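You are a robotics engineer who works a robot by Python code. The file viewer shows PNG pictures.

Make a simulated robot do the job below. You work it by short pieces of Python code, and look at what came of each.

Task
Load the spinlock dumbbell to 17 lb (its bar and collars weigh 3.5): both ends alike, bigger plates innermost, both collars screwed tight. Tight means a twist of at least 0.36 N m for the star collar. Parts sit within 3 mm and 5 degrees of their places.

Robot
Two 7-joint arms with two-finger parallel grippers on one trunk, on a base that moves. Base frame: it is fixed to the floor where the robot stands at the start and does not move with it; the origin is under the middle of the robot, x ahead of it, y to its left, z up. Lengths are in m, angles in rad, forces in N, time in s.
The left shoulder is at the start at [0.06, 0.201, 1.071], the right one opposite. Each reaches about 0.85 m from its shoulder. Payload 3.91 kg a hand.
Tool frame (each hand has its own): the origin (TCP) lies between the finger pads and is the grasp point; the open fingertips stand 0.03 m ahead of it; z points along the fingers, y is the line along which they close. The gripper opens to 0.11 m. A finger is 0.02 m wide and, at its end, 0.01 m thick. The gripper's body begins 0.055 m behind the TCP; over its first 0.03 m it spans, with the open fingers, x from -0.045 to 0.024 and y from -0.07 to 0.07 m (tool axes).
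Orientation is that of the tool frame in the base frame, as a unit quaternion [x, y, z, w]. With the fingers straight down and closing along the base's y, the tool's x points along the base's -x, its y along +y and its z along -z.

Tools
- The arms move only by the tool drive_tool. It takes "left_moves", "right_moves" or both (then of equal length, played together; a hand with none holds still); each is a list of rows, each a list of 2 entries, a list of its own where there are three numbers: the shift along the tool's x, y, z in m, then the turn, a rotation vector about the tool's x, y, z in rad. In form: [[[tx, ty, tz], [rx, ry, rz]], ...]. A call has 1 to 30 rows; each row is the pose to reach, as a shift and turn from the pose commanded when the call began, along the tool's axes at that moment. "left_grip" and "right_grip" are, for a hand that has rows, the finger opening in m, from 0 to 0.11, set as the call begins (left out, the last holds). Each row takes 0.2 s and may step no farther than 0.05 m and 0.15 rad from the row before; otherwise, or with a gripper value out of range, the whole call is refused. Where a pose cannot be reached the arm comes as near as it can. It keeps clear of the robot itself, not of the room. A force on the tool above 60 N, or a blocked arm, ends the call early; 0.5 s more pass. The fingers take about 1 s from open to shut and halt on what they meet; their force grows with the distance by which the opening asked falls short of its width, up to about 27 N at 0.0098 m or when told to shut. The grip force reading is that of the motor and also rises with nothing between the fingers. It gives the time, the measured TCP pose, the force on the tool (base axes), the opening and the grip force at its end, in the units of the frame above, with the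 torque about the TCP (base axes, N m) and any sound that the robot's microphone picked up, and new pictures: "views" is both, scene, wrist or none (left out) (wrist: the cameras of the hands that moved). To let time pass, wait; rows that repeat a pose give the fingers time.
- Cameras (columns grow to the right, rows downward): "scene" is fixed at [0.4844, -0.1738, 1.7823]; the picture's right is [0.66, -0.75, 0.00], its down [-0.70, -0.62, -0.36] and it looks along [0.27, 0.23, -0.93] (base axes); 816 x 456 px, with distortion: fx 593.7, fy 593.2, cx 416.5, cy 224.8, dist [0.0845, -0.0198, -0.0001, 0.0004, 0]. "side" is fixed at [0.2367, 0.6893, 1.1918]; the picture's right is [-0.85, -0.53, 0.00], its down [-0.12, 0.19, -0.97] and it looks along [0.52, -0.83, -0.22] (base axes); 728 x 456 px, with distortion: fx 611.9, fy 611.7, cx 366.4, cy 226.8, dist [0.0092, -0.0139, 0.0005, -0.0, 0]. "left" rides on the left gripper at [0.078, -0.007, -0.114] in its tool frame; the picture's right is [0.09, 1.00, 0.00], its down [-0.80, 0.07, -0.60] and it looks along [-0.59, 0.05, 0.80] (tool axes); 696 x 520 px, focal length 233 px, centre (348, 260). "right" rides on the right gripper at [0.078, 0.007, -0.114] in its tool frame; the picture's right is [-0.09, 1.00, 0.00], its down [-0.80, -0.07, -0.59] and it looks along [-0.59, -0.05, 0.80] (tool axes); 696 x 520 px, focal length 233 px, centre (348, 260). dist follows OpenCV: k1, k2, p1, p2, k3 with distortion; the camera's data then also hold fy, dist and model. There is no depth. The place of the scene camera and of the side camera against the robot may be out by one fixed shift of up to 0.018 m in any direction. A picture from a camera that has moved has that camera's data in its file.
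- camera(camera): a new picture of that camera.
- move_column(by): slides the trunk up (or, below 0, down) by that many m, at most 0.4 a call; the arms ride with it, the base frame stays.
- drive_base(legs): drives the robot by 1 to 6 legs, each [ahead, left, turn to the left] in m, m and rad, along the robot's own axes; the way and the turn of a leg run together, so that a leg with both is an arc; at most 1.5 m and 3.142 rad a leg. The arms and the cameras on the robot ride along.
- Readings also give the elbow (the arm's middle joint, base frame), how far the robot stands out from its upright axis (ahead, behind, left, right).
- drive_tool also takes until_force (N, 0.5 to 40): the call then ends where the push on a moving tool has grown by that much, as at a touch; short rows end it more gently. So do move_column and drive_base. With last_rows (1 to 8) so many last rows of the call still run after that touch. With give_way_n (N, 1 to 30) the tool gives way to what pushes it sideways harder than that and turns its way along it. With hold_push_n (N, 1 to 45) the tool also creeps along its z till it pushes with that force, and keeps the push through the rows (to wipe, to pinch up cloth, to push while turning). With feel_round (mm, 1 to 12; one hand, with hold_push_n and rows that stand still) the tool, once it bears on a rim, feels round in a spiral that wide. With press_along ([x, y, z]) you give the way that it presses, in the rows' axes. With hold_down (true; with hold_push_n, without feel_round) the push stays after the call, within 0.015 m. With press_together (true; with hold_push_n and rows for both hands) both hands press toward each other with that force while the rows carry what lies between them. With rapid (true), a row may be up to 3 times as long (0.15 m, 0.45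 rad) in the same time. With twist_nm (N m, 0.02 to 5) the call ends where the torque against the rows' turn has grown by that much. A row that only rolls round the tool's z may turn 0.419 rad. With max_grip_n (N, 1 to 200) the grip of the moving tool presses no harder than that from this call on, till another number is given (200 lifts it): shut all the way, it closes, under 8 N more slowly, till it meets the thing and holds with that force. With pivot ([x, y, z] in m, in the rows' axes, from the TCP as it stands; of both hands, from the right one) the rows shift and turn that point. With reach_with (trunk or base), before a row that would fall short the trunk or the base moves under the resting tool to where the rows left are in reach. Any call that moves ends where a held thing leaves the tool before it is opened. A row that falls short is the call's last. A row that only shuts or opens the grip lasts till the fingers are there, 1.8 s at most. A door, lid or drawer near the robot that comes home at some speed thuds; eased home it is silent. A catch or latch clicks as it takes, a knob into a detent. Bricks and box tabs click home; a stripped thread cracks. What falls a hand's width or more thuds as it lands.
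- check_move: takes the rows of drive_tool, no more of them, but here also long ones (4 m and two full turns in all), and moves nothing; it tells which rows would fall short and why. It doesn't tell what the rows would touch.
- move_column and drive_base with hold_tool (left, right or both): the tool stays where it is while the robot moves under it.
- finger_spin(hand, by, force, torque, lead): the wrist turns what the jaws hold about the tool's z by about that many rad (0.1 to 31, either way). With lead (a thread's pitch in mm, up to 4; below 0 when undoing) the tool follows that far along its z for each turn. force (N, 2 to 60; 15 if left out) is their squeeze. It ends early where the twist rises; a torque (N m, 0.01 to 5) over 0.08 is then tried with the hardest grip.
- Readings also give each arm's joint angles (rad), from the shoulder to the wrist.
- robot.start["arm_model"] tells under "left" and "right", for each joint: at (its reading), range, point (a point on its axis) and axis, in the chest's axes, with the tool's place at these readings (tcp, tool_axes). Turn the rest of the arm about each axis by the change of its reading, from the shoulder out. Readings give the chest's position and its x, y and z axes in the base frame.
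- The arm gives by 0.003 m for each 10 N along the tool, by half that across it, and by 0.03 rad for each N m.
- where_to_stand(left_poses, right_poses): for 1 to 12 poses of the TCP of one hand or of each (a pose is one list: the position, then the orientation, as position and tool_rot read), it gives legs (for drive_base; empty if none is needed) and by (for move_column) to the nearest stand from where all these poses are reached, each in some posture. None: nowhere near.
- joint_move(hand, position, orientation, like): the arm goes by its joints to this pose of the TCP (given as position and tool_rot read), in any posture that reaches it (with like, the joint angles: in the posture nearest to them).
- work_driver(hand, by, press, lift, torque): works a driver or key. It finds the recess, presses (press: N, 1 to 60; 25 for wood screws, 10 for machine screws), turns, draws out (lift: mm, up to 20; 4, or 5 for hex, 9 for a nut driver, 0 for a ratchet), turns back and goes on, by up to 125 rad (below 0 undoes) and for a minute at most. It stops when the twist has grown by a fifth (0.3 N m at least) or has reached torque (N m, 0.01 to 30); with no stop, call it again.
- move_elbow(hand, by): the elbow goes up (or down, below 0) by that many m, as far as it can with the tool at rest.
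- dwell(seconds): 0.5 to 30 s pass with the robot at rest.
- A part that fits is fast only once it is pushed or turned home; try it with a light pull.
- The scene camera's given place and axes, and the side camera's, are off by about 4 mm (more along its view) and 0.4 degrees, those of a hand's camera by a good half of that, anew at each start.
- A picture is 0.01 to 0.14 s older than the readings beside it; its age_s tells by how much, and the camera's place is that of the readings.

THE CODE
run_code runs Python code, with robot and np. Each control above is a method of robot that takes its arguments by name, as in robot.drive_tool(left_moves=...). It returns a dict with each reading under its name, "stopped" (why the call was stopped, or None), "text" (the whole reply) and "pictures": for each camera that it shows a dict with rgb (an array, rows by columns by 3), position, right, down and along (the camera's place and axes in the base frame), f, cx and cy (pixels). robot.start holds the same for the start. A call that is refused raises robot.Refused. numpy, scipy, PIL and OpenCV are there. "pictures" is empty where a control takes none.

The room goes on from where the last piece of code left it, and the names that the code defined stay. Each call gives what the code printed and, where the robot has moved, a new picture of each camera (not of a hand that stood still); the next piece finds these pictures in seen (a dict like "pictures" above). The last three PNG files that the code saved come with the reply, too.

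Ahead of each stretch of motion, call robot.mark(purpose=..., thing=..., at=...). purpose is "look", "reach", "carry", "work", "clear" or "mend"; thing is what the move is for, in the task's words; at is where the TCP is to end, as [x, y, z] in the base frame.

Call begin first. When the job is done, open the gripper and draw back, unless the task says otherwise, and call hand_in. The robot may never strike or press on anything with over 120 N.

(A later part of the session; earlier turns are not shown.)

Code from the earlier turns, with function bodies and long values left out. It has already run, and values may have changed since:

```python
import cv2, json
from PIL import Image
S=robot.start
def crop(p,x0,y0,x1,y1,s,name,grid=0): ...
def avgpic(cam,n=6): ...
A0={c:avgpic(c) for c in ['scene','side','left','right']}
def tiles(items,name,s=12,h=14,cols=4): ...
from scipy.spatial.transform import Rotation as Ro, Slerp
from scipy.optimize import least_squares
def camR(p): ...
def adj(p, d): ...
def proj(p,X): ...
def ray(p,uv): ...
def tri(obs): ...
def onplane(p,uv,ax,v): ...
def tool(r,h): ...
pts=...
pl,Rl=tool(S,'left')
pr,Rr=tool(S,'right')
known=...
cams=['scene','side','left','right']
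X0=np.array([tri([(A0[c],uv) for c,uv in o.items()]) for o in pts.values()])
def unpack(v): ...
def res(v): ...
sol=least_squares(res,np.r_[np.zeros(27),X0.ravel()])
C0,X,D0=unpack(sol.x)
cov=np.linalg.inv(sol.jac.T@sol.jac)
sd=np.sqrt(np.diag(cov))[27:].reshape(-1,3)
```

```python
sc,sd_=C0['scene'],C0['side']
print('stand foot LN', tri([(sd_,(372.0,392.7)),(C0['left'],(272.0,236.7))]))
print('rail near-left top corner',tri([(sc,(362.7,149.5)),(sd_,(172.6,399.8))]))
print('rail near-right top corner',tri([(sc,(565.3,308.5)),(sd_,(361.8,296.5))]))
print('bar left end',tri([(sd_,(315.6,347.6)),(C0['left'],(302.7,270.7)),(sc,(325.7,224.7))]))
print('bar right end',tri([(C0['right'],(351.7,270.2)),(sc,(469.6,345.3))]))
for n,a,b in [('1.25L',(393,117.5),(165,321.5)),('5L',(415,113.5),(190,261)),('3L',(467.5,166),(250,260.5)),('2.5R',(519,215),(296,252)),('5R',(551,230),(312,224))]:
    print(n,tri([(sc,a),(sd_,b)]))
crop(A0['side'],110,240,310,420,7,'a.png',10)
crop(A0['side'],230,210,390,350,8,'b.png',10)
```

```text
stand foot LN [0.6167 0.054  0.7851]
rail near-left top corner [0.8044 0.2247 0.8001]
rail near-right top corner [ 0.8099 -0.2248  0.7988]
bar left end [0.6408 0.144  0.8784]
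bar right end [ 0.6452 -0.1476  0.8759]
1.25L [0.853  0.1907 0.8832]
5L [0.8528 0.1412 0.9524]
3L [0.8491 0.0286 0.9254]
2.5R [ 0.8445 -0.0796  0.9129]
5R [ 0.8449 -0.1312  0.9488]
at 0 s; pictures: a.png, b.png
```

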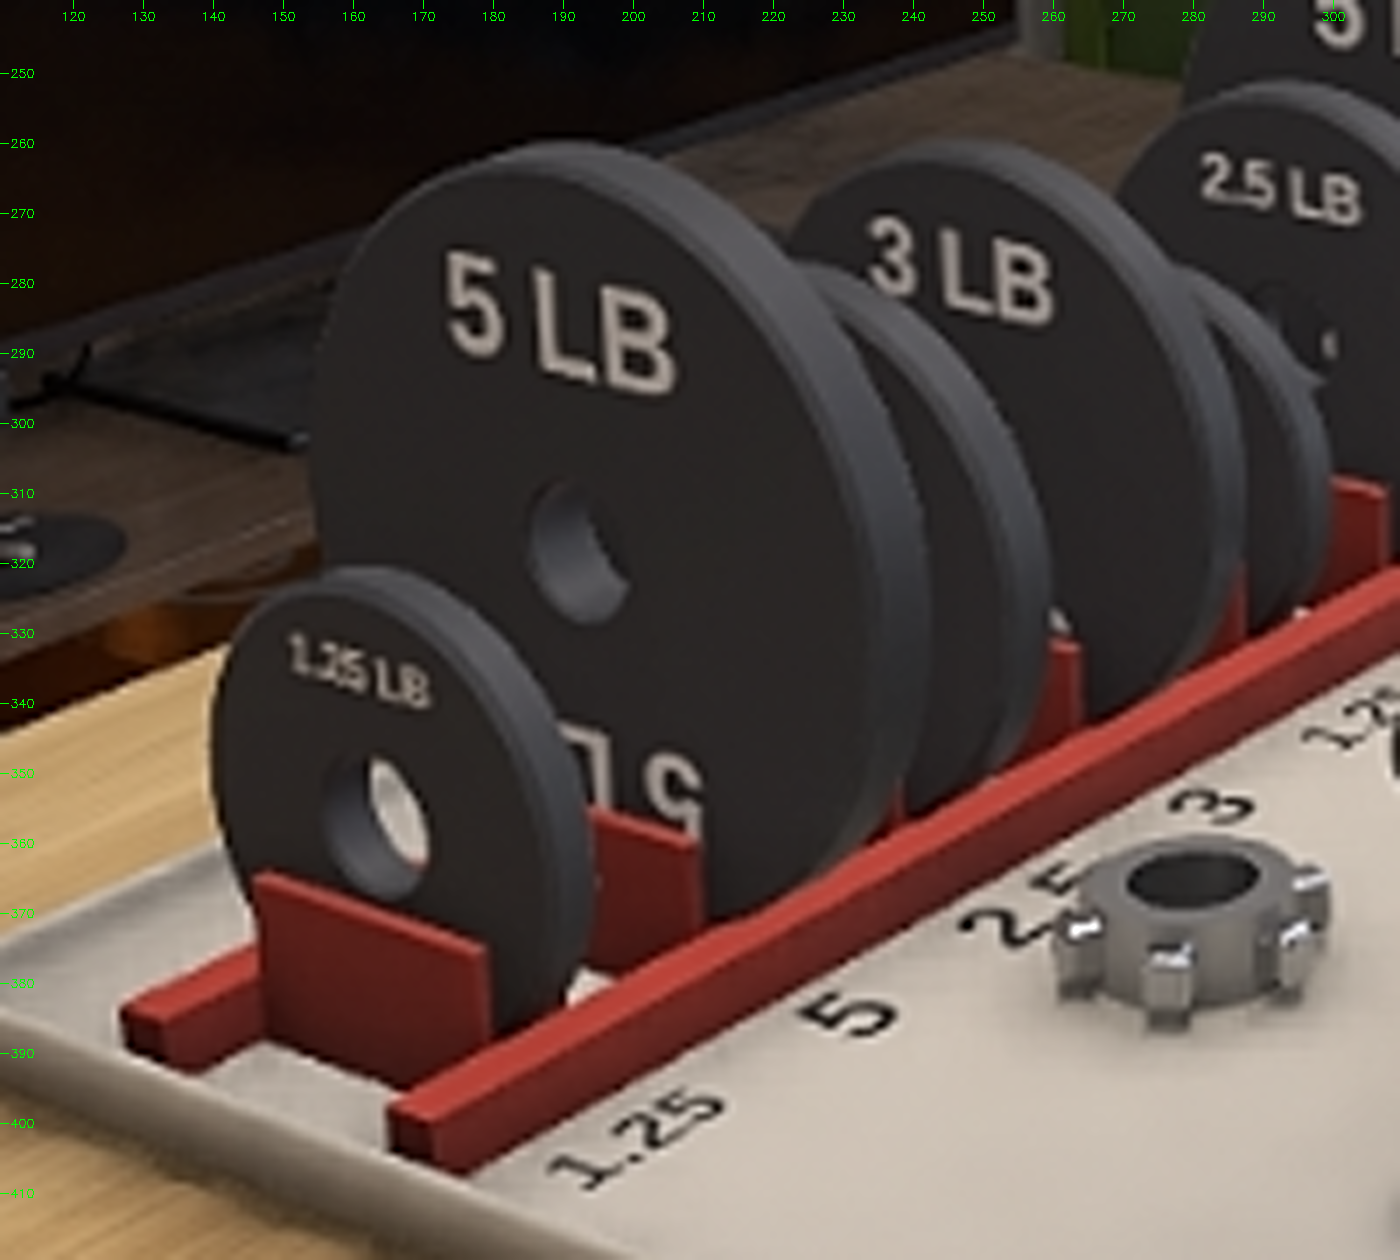

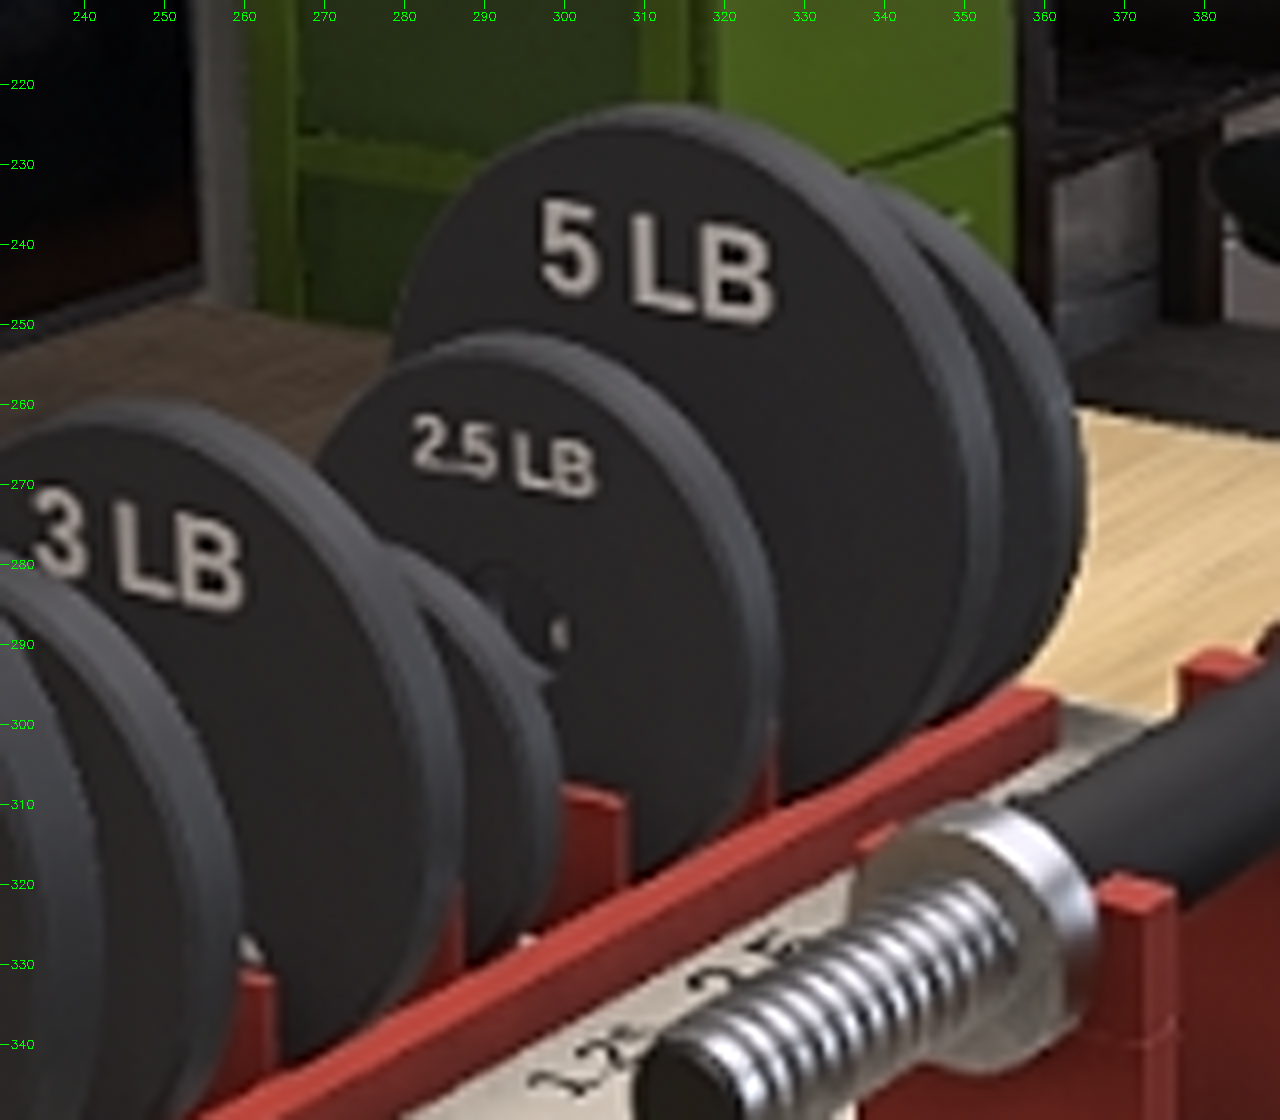

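```python
from scipy.ndimage import map_coordinates, gaussian_filter
from scipy.spatial import ConvexHull
def circ(c,ax,r,n=72):
    ax=np.array(ax,float)/np.linalg.norm(ax); a=np.cross(ax,[0,0,1.] if abs(ax[2])<.9 else [1.,0,0]); a/=np.linalg.norm(a); b=np.cross(ax,a)
    t=np.linspace(0,2*np.pi,n,endpoint=False); return np.array(c)+r*(np.outer(np.cos(t),a)+np.outer(np.sin(t),b))
def cylpts(c,ax,r,t,n=72):
    ax=np.array(ax,float)/np.linalg.norm(ax); return np.vstack([circ(c+ax*t/2,ax,r,n),circ(c-ax*t/2,ax,r,n)])
def overlay(p,curves,x0,y0,x1,y1,s,name,closed=True,gamma=1):
    im=p['rgb'] if gamma==1 else (255*(p['rgb']/255.)**gamma).astype(np.uint8)
    c=crop(im,x0,y0,x1,y1,s,name,20)
    for cu in curves:
        uv=(proj(p,cu)-[x0,y0]+.5)*s-.5
        cv2.polylines(c,[np.round(uv*16).astype(np.int32)],closed,(0,255,0),1,cv2.LINE_AA,4)
    Image.fromarray(c).save(name)
def incyl(P,cy,m=0):
    c,ax,r,t=cy; d=P-c; h=d@ax; return (np.abs(h)<t/2+m)&(np.sum(d*d,-1)-h*h<(r+m)**2)
def occluded(p,X,cyls,m=0.001):
    d=p['position']-X; d/=np.linalg.norm(d,axis=1)[:,None]
    P=X[:,None]+d[:,None]*np.arange(0.004,0.45,0.003)[None,:,None]
    o=np.zeros(len(X),bool)
    for cy in cyls: o|=incyl(P,cy,m).any(1)
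    return o
def edge(p,uv,nn,w=3,thr=5):
    im=p.get('rgbf',p['rgb']).astype(np.float32); ts=np.arange(-w-.5,w+.51,0.25)
    Q=uv[:,None]+nn[:,None]*ts[None,:,None]
    V=np.stack([map_coordinates(im[...,k],[Q[...,1],Q[...,0]],order=1,mode='nearest') for k in range(3)],-1)
    G=np.linalg.norm(V[:,4:]-V[:,:-4],axis=-1)/1.73; G=gaussian_filter(G,(0,1.2)); tt=ts[2:-2]
    k=G.argmax(1); ok=(G.max(1)>thr)&(k>0)&(k<len(tt)-1); k=np.clip(k,1,len(tt)-2); i=np.arange(len(k))
    a,b,c=G[i,k-1],G[i,k],G[i,k+1]; off=0.25*0.5*(a-c)/np.minimum(a-2*b+c,-1e-6)
    return uv+nn*(tt[k]+np.clip(off,-.25,.25))[:,None],ok
def silobs(p,cy,others,w=3,thr=5,n=72):
    X=cylpts(*cy,n); uv=proj(p,X); hv=ConvexHull(uv).vertices
    nx=(hv//n)*n+(hv+1)%n; pv=(hv//n)*n+(hv-1)%n
    t=uv[nx]-uv[pv]; nn=np.c_[t[:,1],-t[:,0]]; nn/=np.linalg.norm(nn,axis=1)[:,None]
    nn*=np.sign(np.sum(nn*(uv[hv]-uv.mean(0)),1))[:,None]
    e,ok=edge(p,uv[hv],nn,w,thr); ok&=~occluded(p,X[hv],others)
    return hv[ok],e[ok],nn[ok]
U=np.array([-0.0125,1,0]);U/=np.linalg.norm(U); N=np.array([U[1],-U[0],0]); Z=np.array([0,0,1.])
names=['1.25a','5a','2.5a','3a','1.25b','2.5b','5b','3b']; kinds=['1.25','2.5','3','5']
v=np.r_[[.049,.065,.071,.083],[.014,.016,.016,.018],0.785,np.ravel([[0.843-0.0125*(0.1935-.055*i),0.1935-.055*i,0] for i in range(8)])]
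def plates(v):
    out=[]
    for i,n in enumerate(names):
        k=kinds.index(n[:-1]); x,y,l=v[9+3*i:12+3*i]; ax=U+l*Z
        out.append((np.array([x,y,v[8]+v[k]]),ax/np.linalg.norm(ax),v[k],v[4+k]))
    return out
for w in (5,3,2,1.5):
    cy=plates(v); O=[(p,i,silobs(p,cy[i],cy[:i]+cy[i+1:],w)) for p in (sc,sd_) for i in range(8)]
    def rs(v):
        cy=plates(v)
        return np.concatenate([np.sum((proj(p,cylpts(*cy[i])[h])-e)*nn,1) for p,i,(h,e,nn) in O if len(h)]+[v[11::3]/0.05])
    s=least_squares(rs,v,loss='soft_l1',f_scale=.4,x_scale=0.001); v=s.x
print(np.std(s.fun),v[:9])
PL=dict(zip(names,plates(v)))
for n in names: print(n,PL[n])
cur=[cylpts(*c)[k:k+72] for c in PL.values() for k in (0,72)]
overlay(sc,cur,360,90,620,320,5,'a.png'); overlay(sd_,cur,120,210,380,410,5,'b.png')
```

```text
0.5448540456595043 [0.0512 0.0654 0.0707 0.0848 0.0058 0.0073 0.011  0.0132 0.7821]
1.25a (array([0.8446, 0.1943, 0.8333]), array([-0.0125,  0.9999, -0.0094]), np.float64(0.051221398171662866), np.float64(0.005783688211550551))
5a (array([0.8434, 0.1383, 0.8669]), array([-0.0125,  0.9999, -0.0011]), np.float64(0.08480497605141388), np.float64(0.013198300909945854))
2.5a (array([0.8452, 0.0807, 0.8475]), array([-0.0125,  0.997 , -0.0757]), np.float64(0.06538623112719752), np.float64(0.007274774933646095))
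3a (array([0.8468, 0.0256, 0.8528]), array([-0.0125,  0.9985, -0.0527]), np.float64(0.07067132035191108), np.float64(0.01103284150618395))
1.25b (array([ 0.8464, -0.0299,  0.8333]), array([-0.0124,  0.9942, -0.1071]), np.float64(0.051221398171662866), np.float64(0.005783688211550551))
2.5b (array([ 0.8468, -0.0851,  0.8475]), array([-0.0124,  0.9957, -0.0913]), np.float64(0.06538623112719752), np.float64(0.007274774933646095))
5b (array([ 0.8461, -0.1382,  0.8669]), array([-0.0125,  0.9998, -0.0162]), np.float64(0.08480497605141388), np.float64(0.013198300909945854))
3b (array([ 0.8512, -0.1938,  0.8528]), array([-0.0125,  0.9997,  0.0214]), np.float64(0.07067132035191108), np.float64(0.01103284150618395))
at 0 s; pictures: a.png, b.png
```

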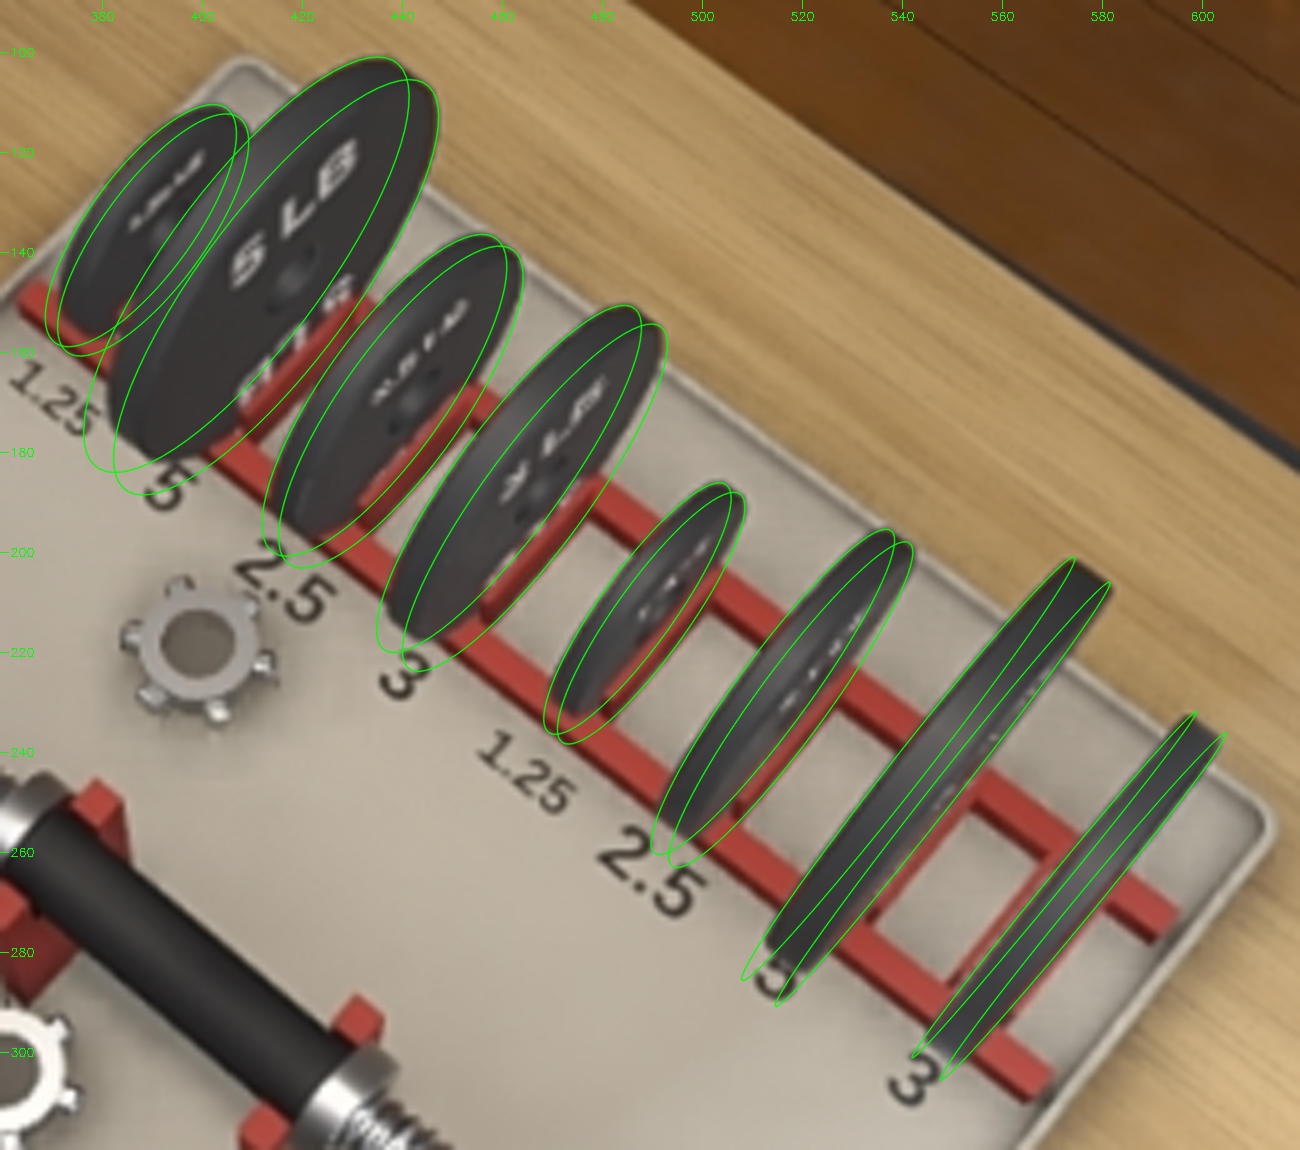

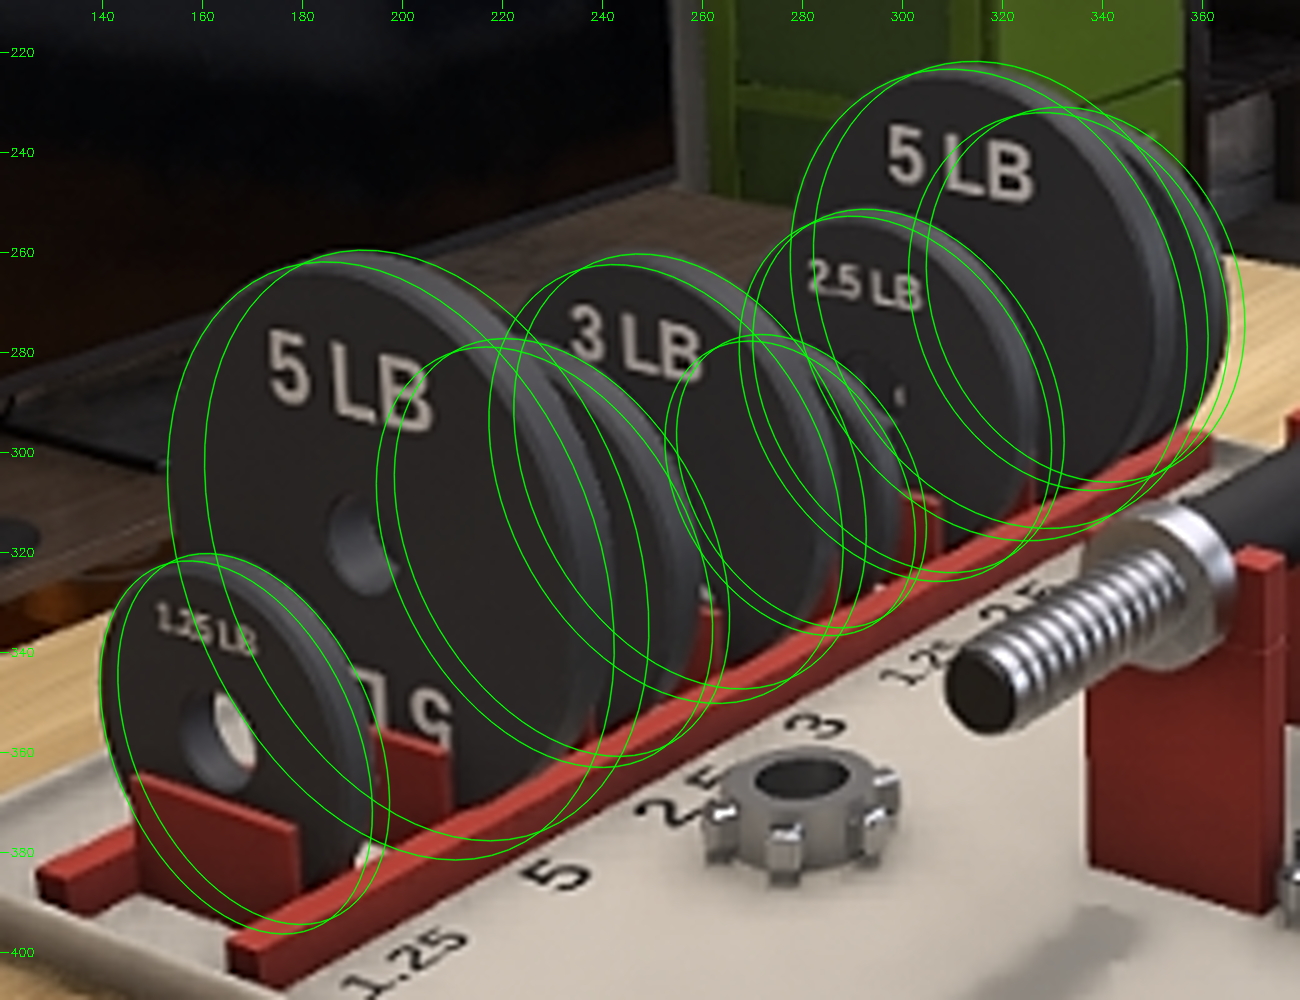

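```python
v=np.r_[[.047,.061,.068,.081],[.012,.014,.013,.016],0.787,np.ravel([[0.850-0.0125*(0.1935-.0553*i),0.1935-.0553*i,0] for i in range(8)])]
for w in (2.5,2,1.5,1.5):
    cy=plates(v); O=[]
    for p in (sc,sd_):
        for i in range(8):
            h,e,nn=silobs(p,cy[i],cy[:i]+cy[i+1:],w); k=cylpts(*cy[i])[h,2]>0.828
            O.append((p,i,(h[k],e[k],nn[k])))
    def rs(v):
        cy=plates(v)
        return np.concatenate([np.sum((proj(p,cylpts(*cy[i])[h])-e)*nn,1) for p,i,(h,e,nn) in O if len(h)]+[v[11::3]/0.02])
    s=least_squares(rs,v,loss='soft_l1',f_scale=.4,x_scale=0.001); v=s.x
print(np.std(s.fun),v[:9])
PL=dict(zip(names,plates(v)))
for n in names: print(n,PL[n])
cur=[cylpts(*c)[k:k+72] for c in PL.values() for k in (0,72)]+[circ(PL[n][0]+PL[n][1]*PL[n][3]/2,PL[n][1],0.014) for n in ('1.25a','5a','2.5b')]
overlay(sc,cur,360,90,620,320,5,'a.png'); overlay(sd_,cur,120,210,380,410,5,'b.png')
```

```text
0.34660647418988483 [0.0444 0.0586 0.065  0.0782 0.0123 0.0138 0.0137 0.0151 0.7932]
1.25a (array([0.8482, 0.1933, 0.8376]), array([-0.0125,  0.9999,  0.0018]), np.float64(0.04438980416766637), np.float64(0.01227379384283191))
5a (array([0.8488, 0.1381, 0.8714]), array([-0.0125,  0.9999,  0.0033]), np.float64(0.0782091852207676), np.float64(0.01508078559986861))
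2.5a (array([0.8489, 0.0828, 0.8519]), array([-0.0125,  0.9999,  0.0018]), np.float64(0.05863444154067219), np.float64(0.013774977684957158))
3a (array([0.8496, 0.0277, 0.8582]), array([-0.0125,  0.9999,  0.0008]), np.float64(0.06498313437026274), np.float64(0.013669006097365504))
1.25b (array([ 0.8499, -0.0279,  0.8376]), array([-0.0125,  0.9999,  0.0011]), np.float64(0.04438980416766637), np.float64(0.01227379384283191))
2.5b (array([ 0.8506, -0.0832,  0.8519]), array([-0.0125,  0.9999, -0.0066]), np.float64(0.05863444154067219), np.float64(0.013774977684957158))
5b (array([ 0.8522, -0.1381,  0.8714]), array([-0.0125,  0.9999, -0.0066]), np.float64(0.0782091852207676), np.float64(0.01508078559986861))
3b (array([ 0.8526, -0.1939,  0.8582]), array([-0.0125,  0.9999,  0.0035]), np.float64(0.06498313437026274), np.float64(0.013669006097365504))
at 0 s; pictures: a.png, b.png
```

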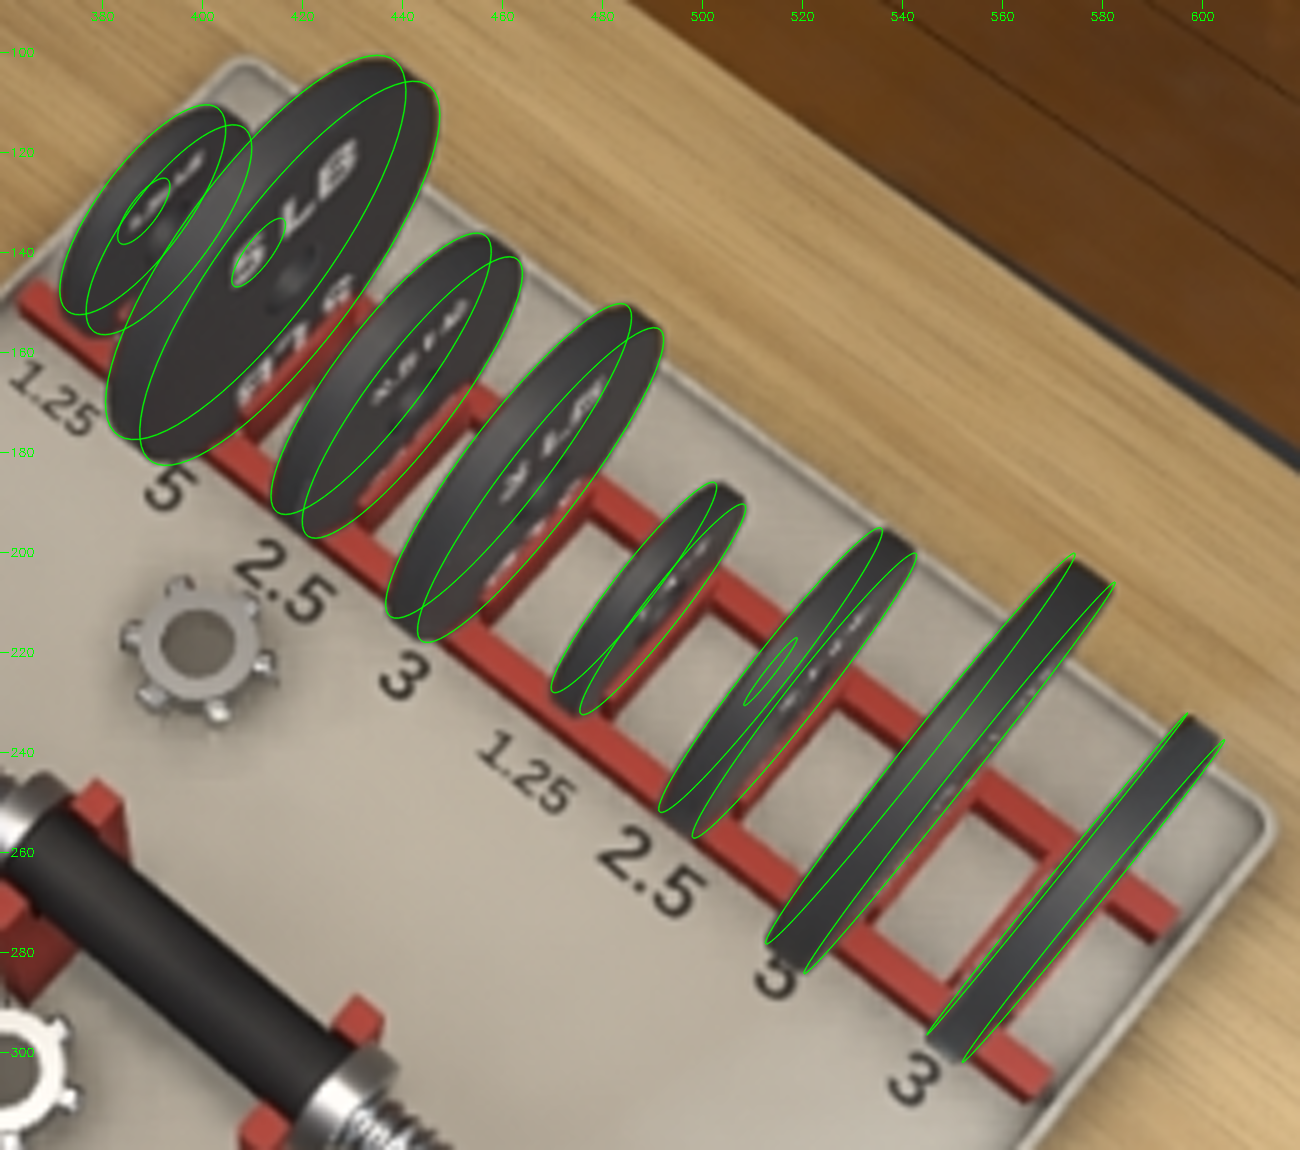

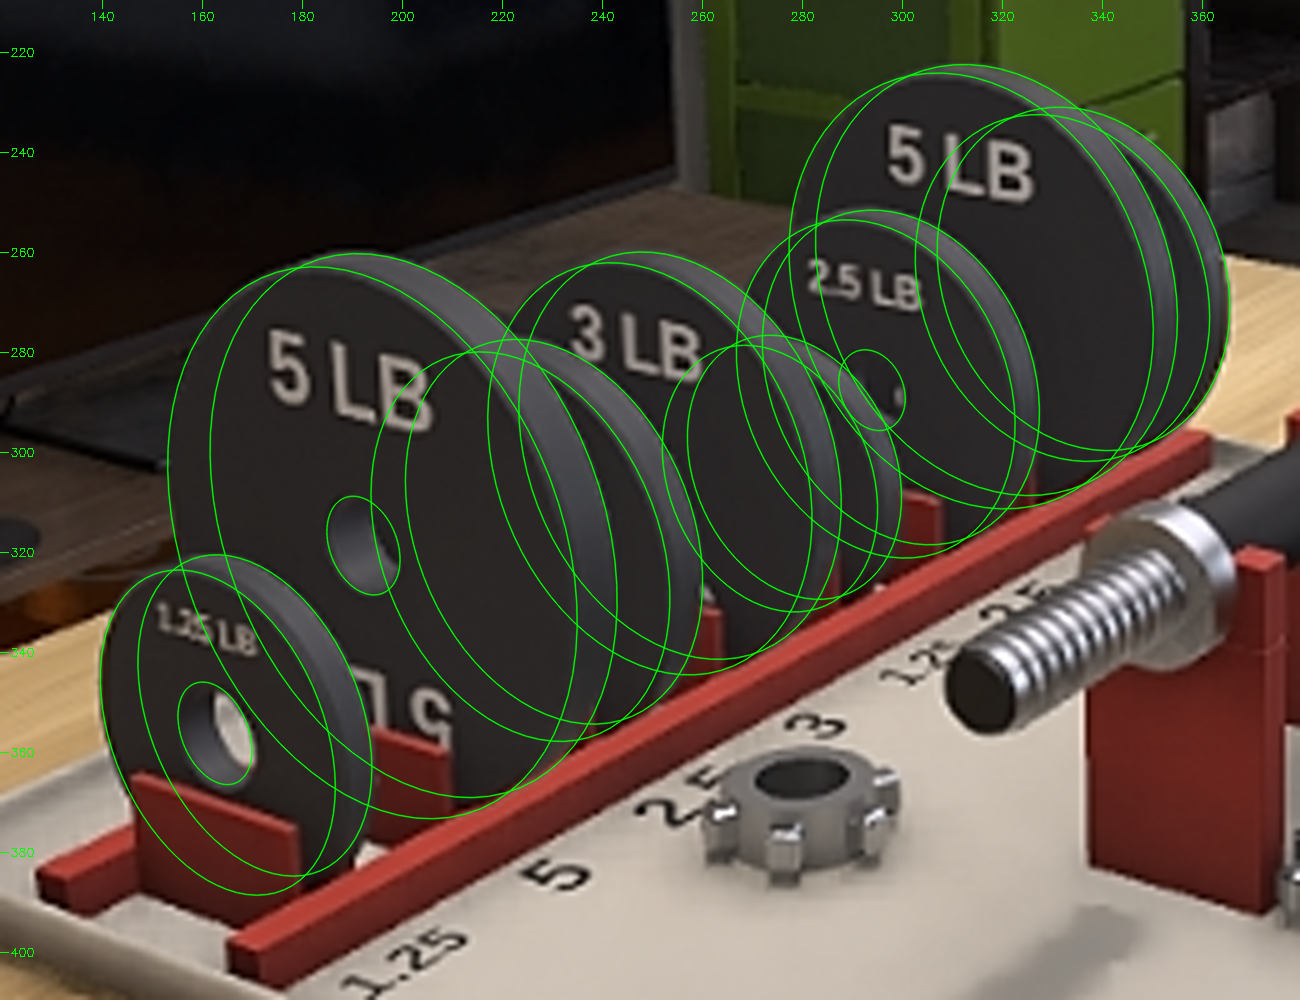

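```python
for uv in [(345,76),(380,75),(410,71)]: print('base front',[onplane(C0['right'],uv,2,z) for z in (0.0,0.1,0.25,0.35)])
for uv in [(260,59),(320,62)]: print('base front L',[onplane(C0['left'],uv,2,z) for z in (0.0,0.1,0.25,0.35)])
for uv in [(278,455),(250,437)]: print('base front S',[onplane(sc,uv,2,z) for z in (0.0,0.1,0.25,0.35)])
print('leg feet',onplane(C0['right'],(473,135),2,0),onplane(C0['left'],(198,131),2,0),onplane(C0['left'],(399,147),2,0))
for uv in [(70,210),(30,177),(47,198)]: print('box',[onplane(sc,uv,2,z)-pl for z in (1.27,1.30,1.33)])
bc=np.array([0.6432,-0.002,0.877])
cur=[circ(bc+U*s*y,U,r) for s in (1,-1) for y,r in [(0.146,.0125),(0.072,.0125),(0.072,.022),(0.06,.022),(0.06,.015)]]
for c in (X[4],X[5]): cur+=[circ(c,Z,.013),circ(c,Z,.0225),circ(c-Z*.018,Z,.0225),circ(c-Z*.004,Z,.031)]
overlay(sc,cur,310,195,485,360,7,'a.png'); overlay(sd_,cur,250,265,440,410,7,'b.png')
```

```text
base front [array([ 0.2328, -0.1315,  0.    ]), array([ 0.2358, -0.1311,  0.1   ]), array([ 0.2403, -0.1305,  0.25  ]), array([ 0.2434, -0.13  ,  0.35  ])]
base front [array([0.2431, 0.0254, 0.    ]), array([0.2453, 0.014 , 0.1   ]), array([ 0.2487, -0.003 ,  0.25  ]), array([ 0.2509, -0.0143,  0.35  ])]
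base front [array([0.2408, 0.1586, 0.    ]), array([0.2432, 0.1373, 0.1   ]), array([0.2468, 0.1053, 0.25  ]), array([0.2493, 0.084 , 0.35  ])]
base front L [array([ 0.2417, -0.161 ,  0.    ]), array([ 0.2468, -0.1316,  0.1   ]), array([ 0.2545, -0.0875,  0.25  ]), array([ 0.2596, -0.0582,  0.35  ])]
base front L [array([0.2297, 0.089 , 0.    ]), array([0.2358, 0.0988, 0.1   ]), array([0.2448, 0.1136, 0.25  ]), array([0.2509, 0.1234, 0.35  ])]
base front S [array([0.2325, 0.0931, 0.    ]), array([0.2466, 0.0776, 0.1   ]), array([0.2678, 0.0545, 0.25  ]), array([0.282, 0.039, 0.35 ])]
base front S [array([0.2144, 0.1846, 0.    ]), array([0.2295, 0.164 , 0.1   ]), array([0.2523, 0.133 , 0.25  ]), array([0.2674, 0.1123, 0.35  ])]
leg feet [0.526  0.4975 0.    ] [ 0.5377 -0.4974  0.    ] [0.523  0.4903 0.    ]
box [array([ 0.048 , -0.0435,  0.104 ]), array([ 0.0509, -0.0652,  0.134 ]), array([ 0.0537, -0.0869,  0.164 ])]
box [array([0.0454, 0.0075, 0.104 ]), array([ 0.0484, -0.0173,  0.134 ]), array([ 0.0514, -0.0421,  0.164 ])]
box [array([ 0.0424, -0.0198,  0.104 ]), array([ 0.0456, -0.043 ,  0.134 ]), array([ 0.0488, -0.0661,  0.164 ])]
at 0 s; pictures: a.png, b.png
```

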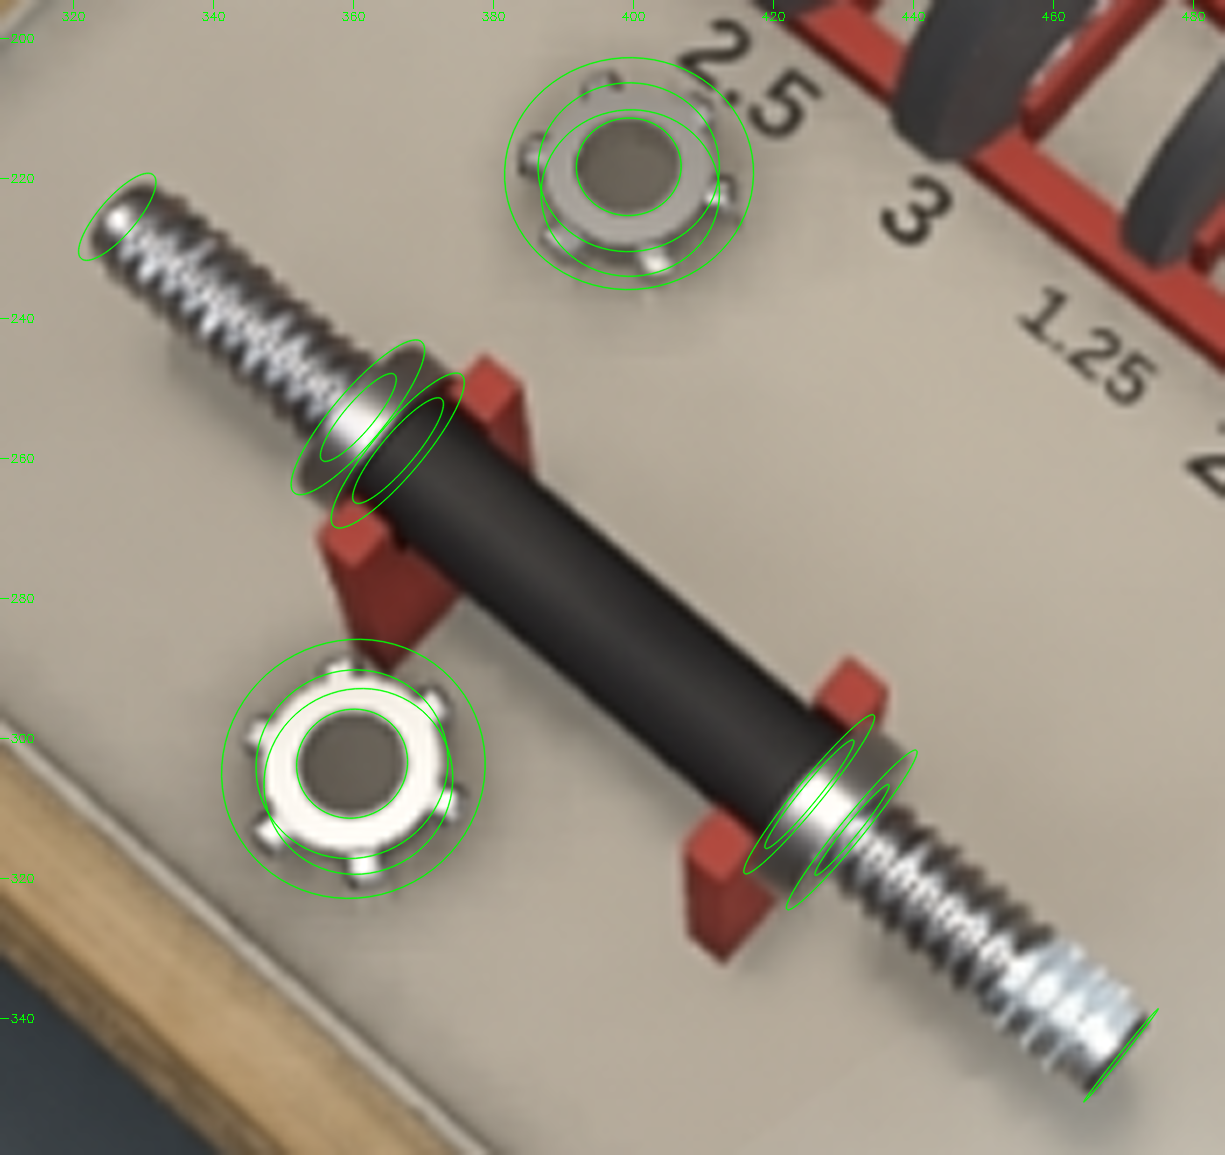

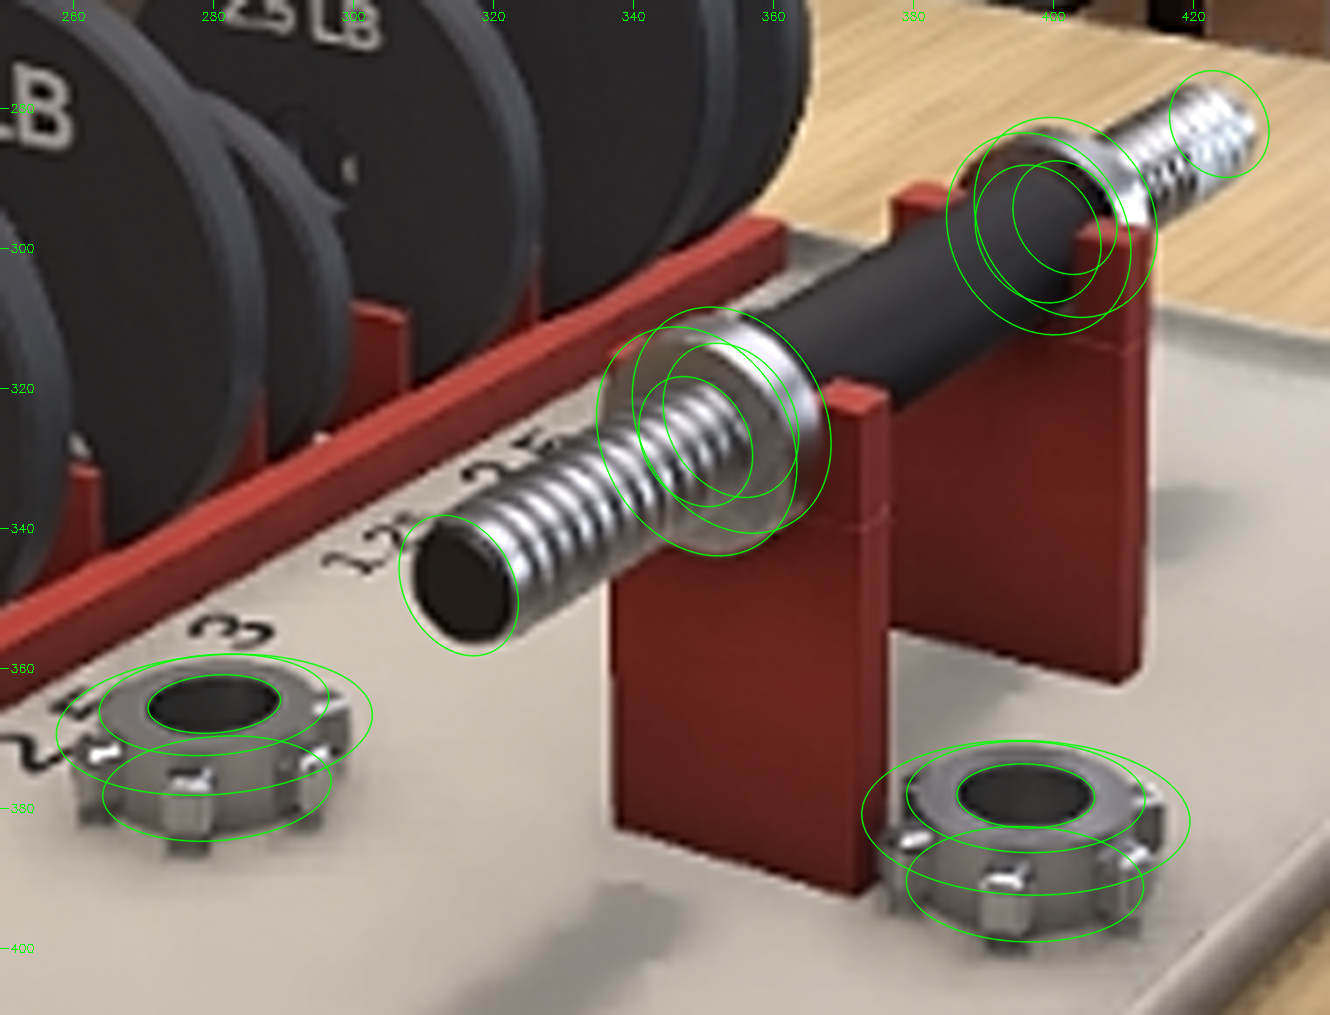

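```python
AM=S['arm_model']
def fk(h,q,r=None,chest=None):
    m=AM[h]; R=np.eye(3); t=np.zeros(3); P=[]
    for i in range(7):
        p=np.array(m['point'][i]); a=np.array(m['axis'][i]); a=a/np.linalg.norm(a)
        P.append(R@p+t); Ri=Ro.from_rotvec(a*(q[i]-m['at'][i])).as_matrix(); t=R@(p-Ri@p)+t; R=R@Ri
    tcp=R@np.array(m['tcp'])+t; Rt=R@np.array(m['tool_axes']).T
    c=np.array(r['chest position']) if chest is None else np.array(chest)
    return tcp+c,Ro.from_matrix(Rt),np.array(P)+c
def ik(h,p,R,q0,chest,w=0.003):
    rg=np.array(AM[h]['range']); q0=np.clip(q0,rg[:,0]+1e-3,rg[:,1]-1e-3)
    def f(q):
        t,Rt,_=fk(h,q,chest=chest); return np.r_[t-p,0.2*(Rt*R.inv()).as_rotvec(),w*(q-q0)]
    s=least_squares(f,q0,bounds=(rg[:,0],rg[:,1])); return s.x,np.linalg.norm(s.fun[:6])
def frame(z,x):
    z=np.array(z,float);z/=np.linalg.norm(z); x=np.array(x,float); x=x-z*(x@z); x/=np.linalg.norm(x); return Ro.from_matrix(np.c_[x,np.cross(z,x),z])
DOWN=frame(-Z,-N)
def pose(p,R): return [float(a) for a in list(p)+list(R.as_quat())]
LP=[pose([.85,.028,.916],DOWN),pose([.85,.028,1.03],DOWN),pose([.848,.195,.86],frame(-Z,U)),pose([.642,.08,.935],DOWN),pose([.642,.2,.877],frame(-U,Z)),pose([.642,.14,.877],frame(-U,N)),pose([.642,.14,.877],frame(-U,-N)),pose([.747,.085,.82],DOWN)]
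RP=[pose([.853,-.194,.916],DOWN),pose([.85,-.028,.86],frame(-Z,-U)),pose([.642,-.08,.935],DOWN),pose([.642,-.2,.877],frame(U,Z)),pose([.592,.033,.82],frame(-Z,N))]
print(robot.where_to_stand(left_poses=LP,right_poses=RP)['text'])
for h,PP in (('left',LP+[pose([.85,-.083,.91],DOWN),pose([.85,-.028,.86],frame(-Z,U)),pose([.645,-.17,.935],DOWN)]),('right',RP)):
    for pp in PP:
        q,e=ik(h,np.array(pp[:3]),Ro.from_quat(pp[3:]),np.array(S[h+'_joint angles']),[.201,0,1.075]); print(h,np.round(pp[:3],3),np.round(q,2),round(e,4),fk(h,q,chest=[.201,0,1.075])[2][3])
for c,kn in ((X[4],[(345,665),(432,703),(447,803),(363,868),(268,832),(260,735)]),(X[5],[(603,85),(700,108),(720,197),(655,263),(562,240),(532,158)])):
    print([round(float(np.degrees(np.arctan2(*(onplane(sc,(np.array(k)+.5)/7-.5+[310,195],2,.8)-c)[1::-1]))%60),1) for k in kn])
```

```text
legs: None
by: None
left [0.85  0.028 0.916] [-0.29  1.28  0.    0.64 -0.34  1.34  0.41] 0.0002 [0.5699 0.1455 1.1935]
left [0.85  0.028 1.03 ] [-0.35  1.22  0.01  0.42 -0.34  1.63  0.37] 0.0004 [0.5578 0.1376 1.2173]
left [0.848 0.195 0.86 ] [ 0.08  1.17  0.21  0.88 -0.59  1.17 -1.3 ] 0.0002 [0.5702 0.2692 1.1864]
left [0.642 0.08  0.935] [-0.37  0.67 -0.03  1.79 -0.41  0.85  0.66] 0.0001 [0.4551 0.2206 1.3465]
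left [0.642 0.2   0.877] [0.65 1.09 0.08 1.52 0.85 1.5  0.47] 0.0001 [0.4986 0.4254 1.1548]
left [0.642 0.14  0.877] [ 0.6   1.11  0.15  1.61 -2.24 -1.35 -1.14] 0.0002 [0.5105 0.4126 1.1532]
left [0.642 0.14  0.877] [ 0.85  1.19  0.5   1.61  0.61  1.17 -0.94] 0.0001 [0.4681 0.4648 1.1086]
left [0.747 0.085 0.82 ] [-0.22  1.09 -0.06  1.37 -0.41  0.8   0.51] 0.0 [0.551  0.1927 1.2426]
left [ 0.85  -0.083  0.91 ] [-0.44  1.64  0.02  0.04 -0.33  1.6   0.47] 0.0047 [0.5641 0.0571 1.1001]
left [ 0.85  -0.028  0.86 ] [-0.31  1.49  0.14  0.46 -0.49  1.35 -1.08] 0.0004 [0.58   0.1132 1.1342]
left [ 0.645 -0.17   0.935] [-0.76  1.12  0.01  1.19 -0.29  1.1   0.95] 0.0001 [0.4803 0.0544 1.2811]
right [ 0.853 -0.194  0.916] [ 0.02  1.11  0.15  0.83 -0.5   1.27  0.2 ] 0.0001 [ 0.5615 -0.2581  1.2125]
right [ 0.85  -0.028  0.86 ] [-0.17  1.38  0.31  0.66 -0.67  1.29 -1.09] 0.0002 [ 0.5864 -0.1707  1.1523]
right [ 0.642 -0.08   0.935] [-0.23  0.68  0.15  1.79 -0.55  0.89  0.74] 0.0001 [ 0.4649 -0.2459  1.3361]
right [ 0.642 -0.2    0.877] [0.72 1.11 0.19 1.5  0.75 1.46 0.53] 0.0001 [ 0.4875 -0.4403  1.1443]
right [0.592 0.033 0.82 ] [-1.2   1.34 -0.89  1.78  0.98  0.76  3.  ] 0.0003 [0.378  0.0595 1.2503]
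[47.5, 51.2, 49.9, 48.6, 49.8, 52.1]
[57.0, 55.2, 54.7, 56.7, 59.2, 2.5]
at 0 s; pictures: scene, side
```

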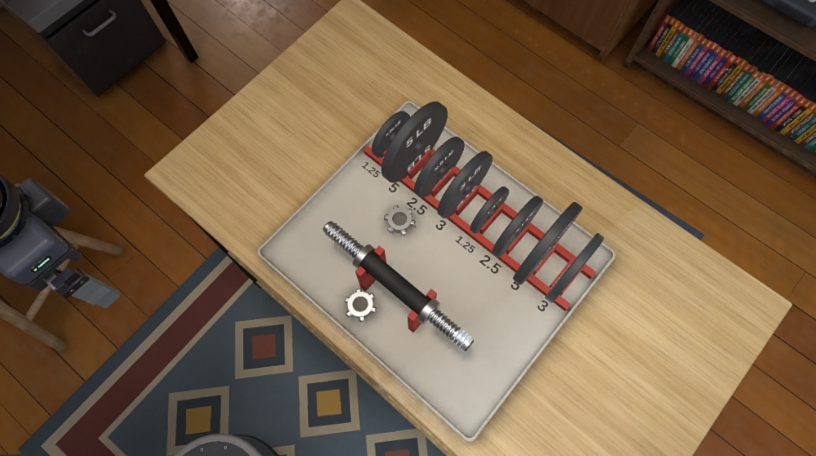

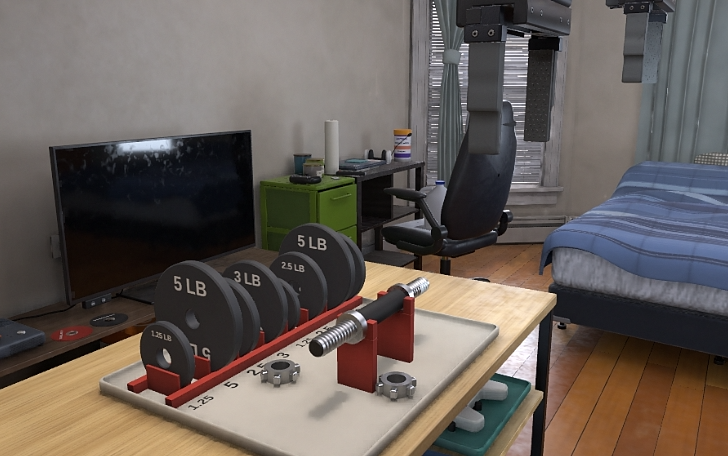

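```python
for nm,kw in [('L rack',dict(left_poses=LP[:4])),('L all',dict(left_poses=LP)),('R4',dict(right_poses=RP[:4])),('R5',dict(right_poses=RP[4:])),('both',dict(left_poses=LP,right_poses=RP[:4])),('L0',dict(left_poses=LP[:1])),('L1',dict(left_poses=LP[1:2]))]:
    print(nm,robot.where_to_stand(**kw)['text'].replace('\n',' '))
crop(A0['right'],200,0,630,240,3,'a.png',20); crop(A0['left'],0,0,480,230,3,'b.png',20)
print(tri([(C0['right'],(316,38)),(C0['left'],(211,17))]))
```

```text
L rack legs: [[0.15, 0.0, 0.0], [0.0, 0.0, -1.047]] by: 0.0
L all legs: [[0.15, 0.0, 0.0], [0.0, 0.0, -1.047]] by: 0.0
R4 legs: [[0.15, 0.0, 0.0], [0.0, 0.0, 1.047]] by: 0.0
R5 legs: [[0.075, 0.0, 0.0]] by: 0.0
both legs: None by: None
L0 legs: [[0.15, 0.0, 0.0], [0.0, 0.0, -1.047]] by: 0.0
L1 legs: [[0.15, 0.0, 0.0], [0.0, 0.0, -1.047]] by: 0.0
[ 0.1518 -0.2171  0.2723]
at 0 s; pictures: scene, side, a.png, b.png
```

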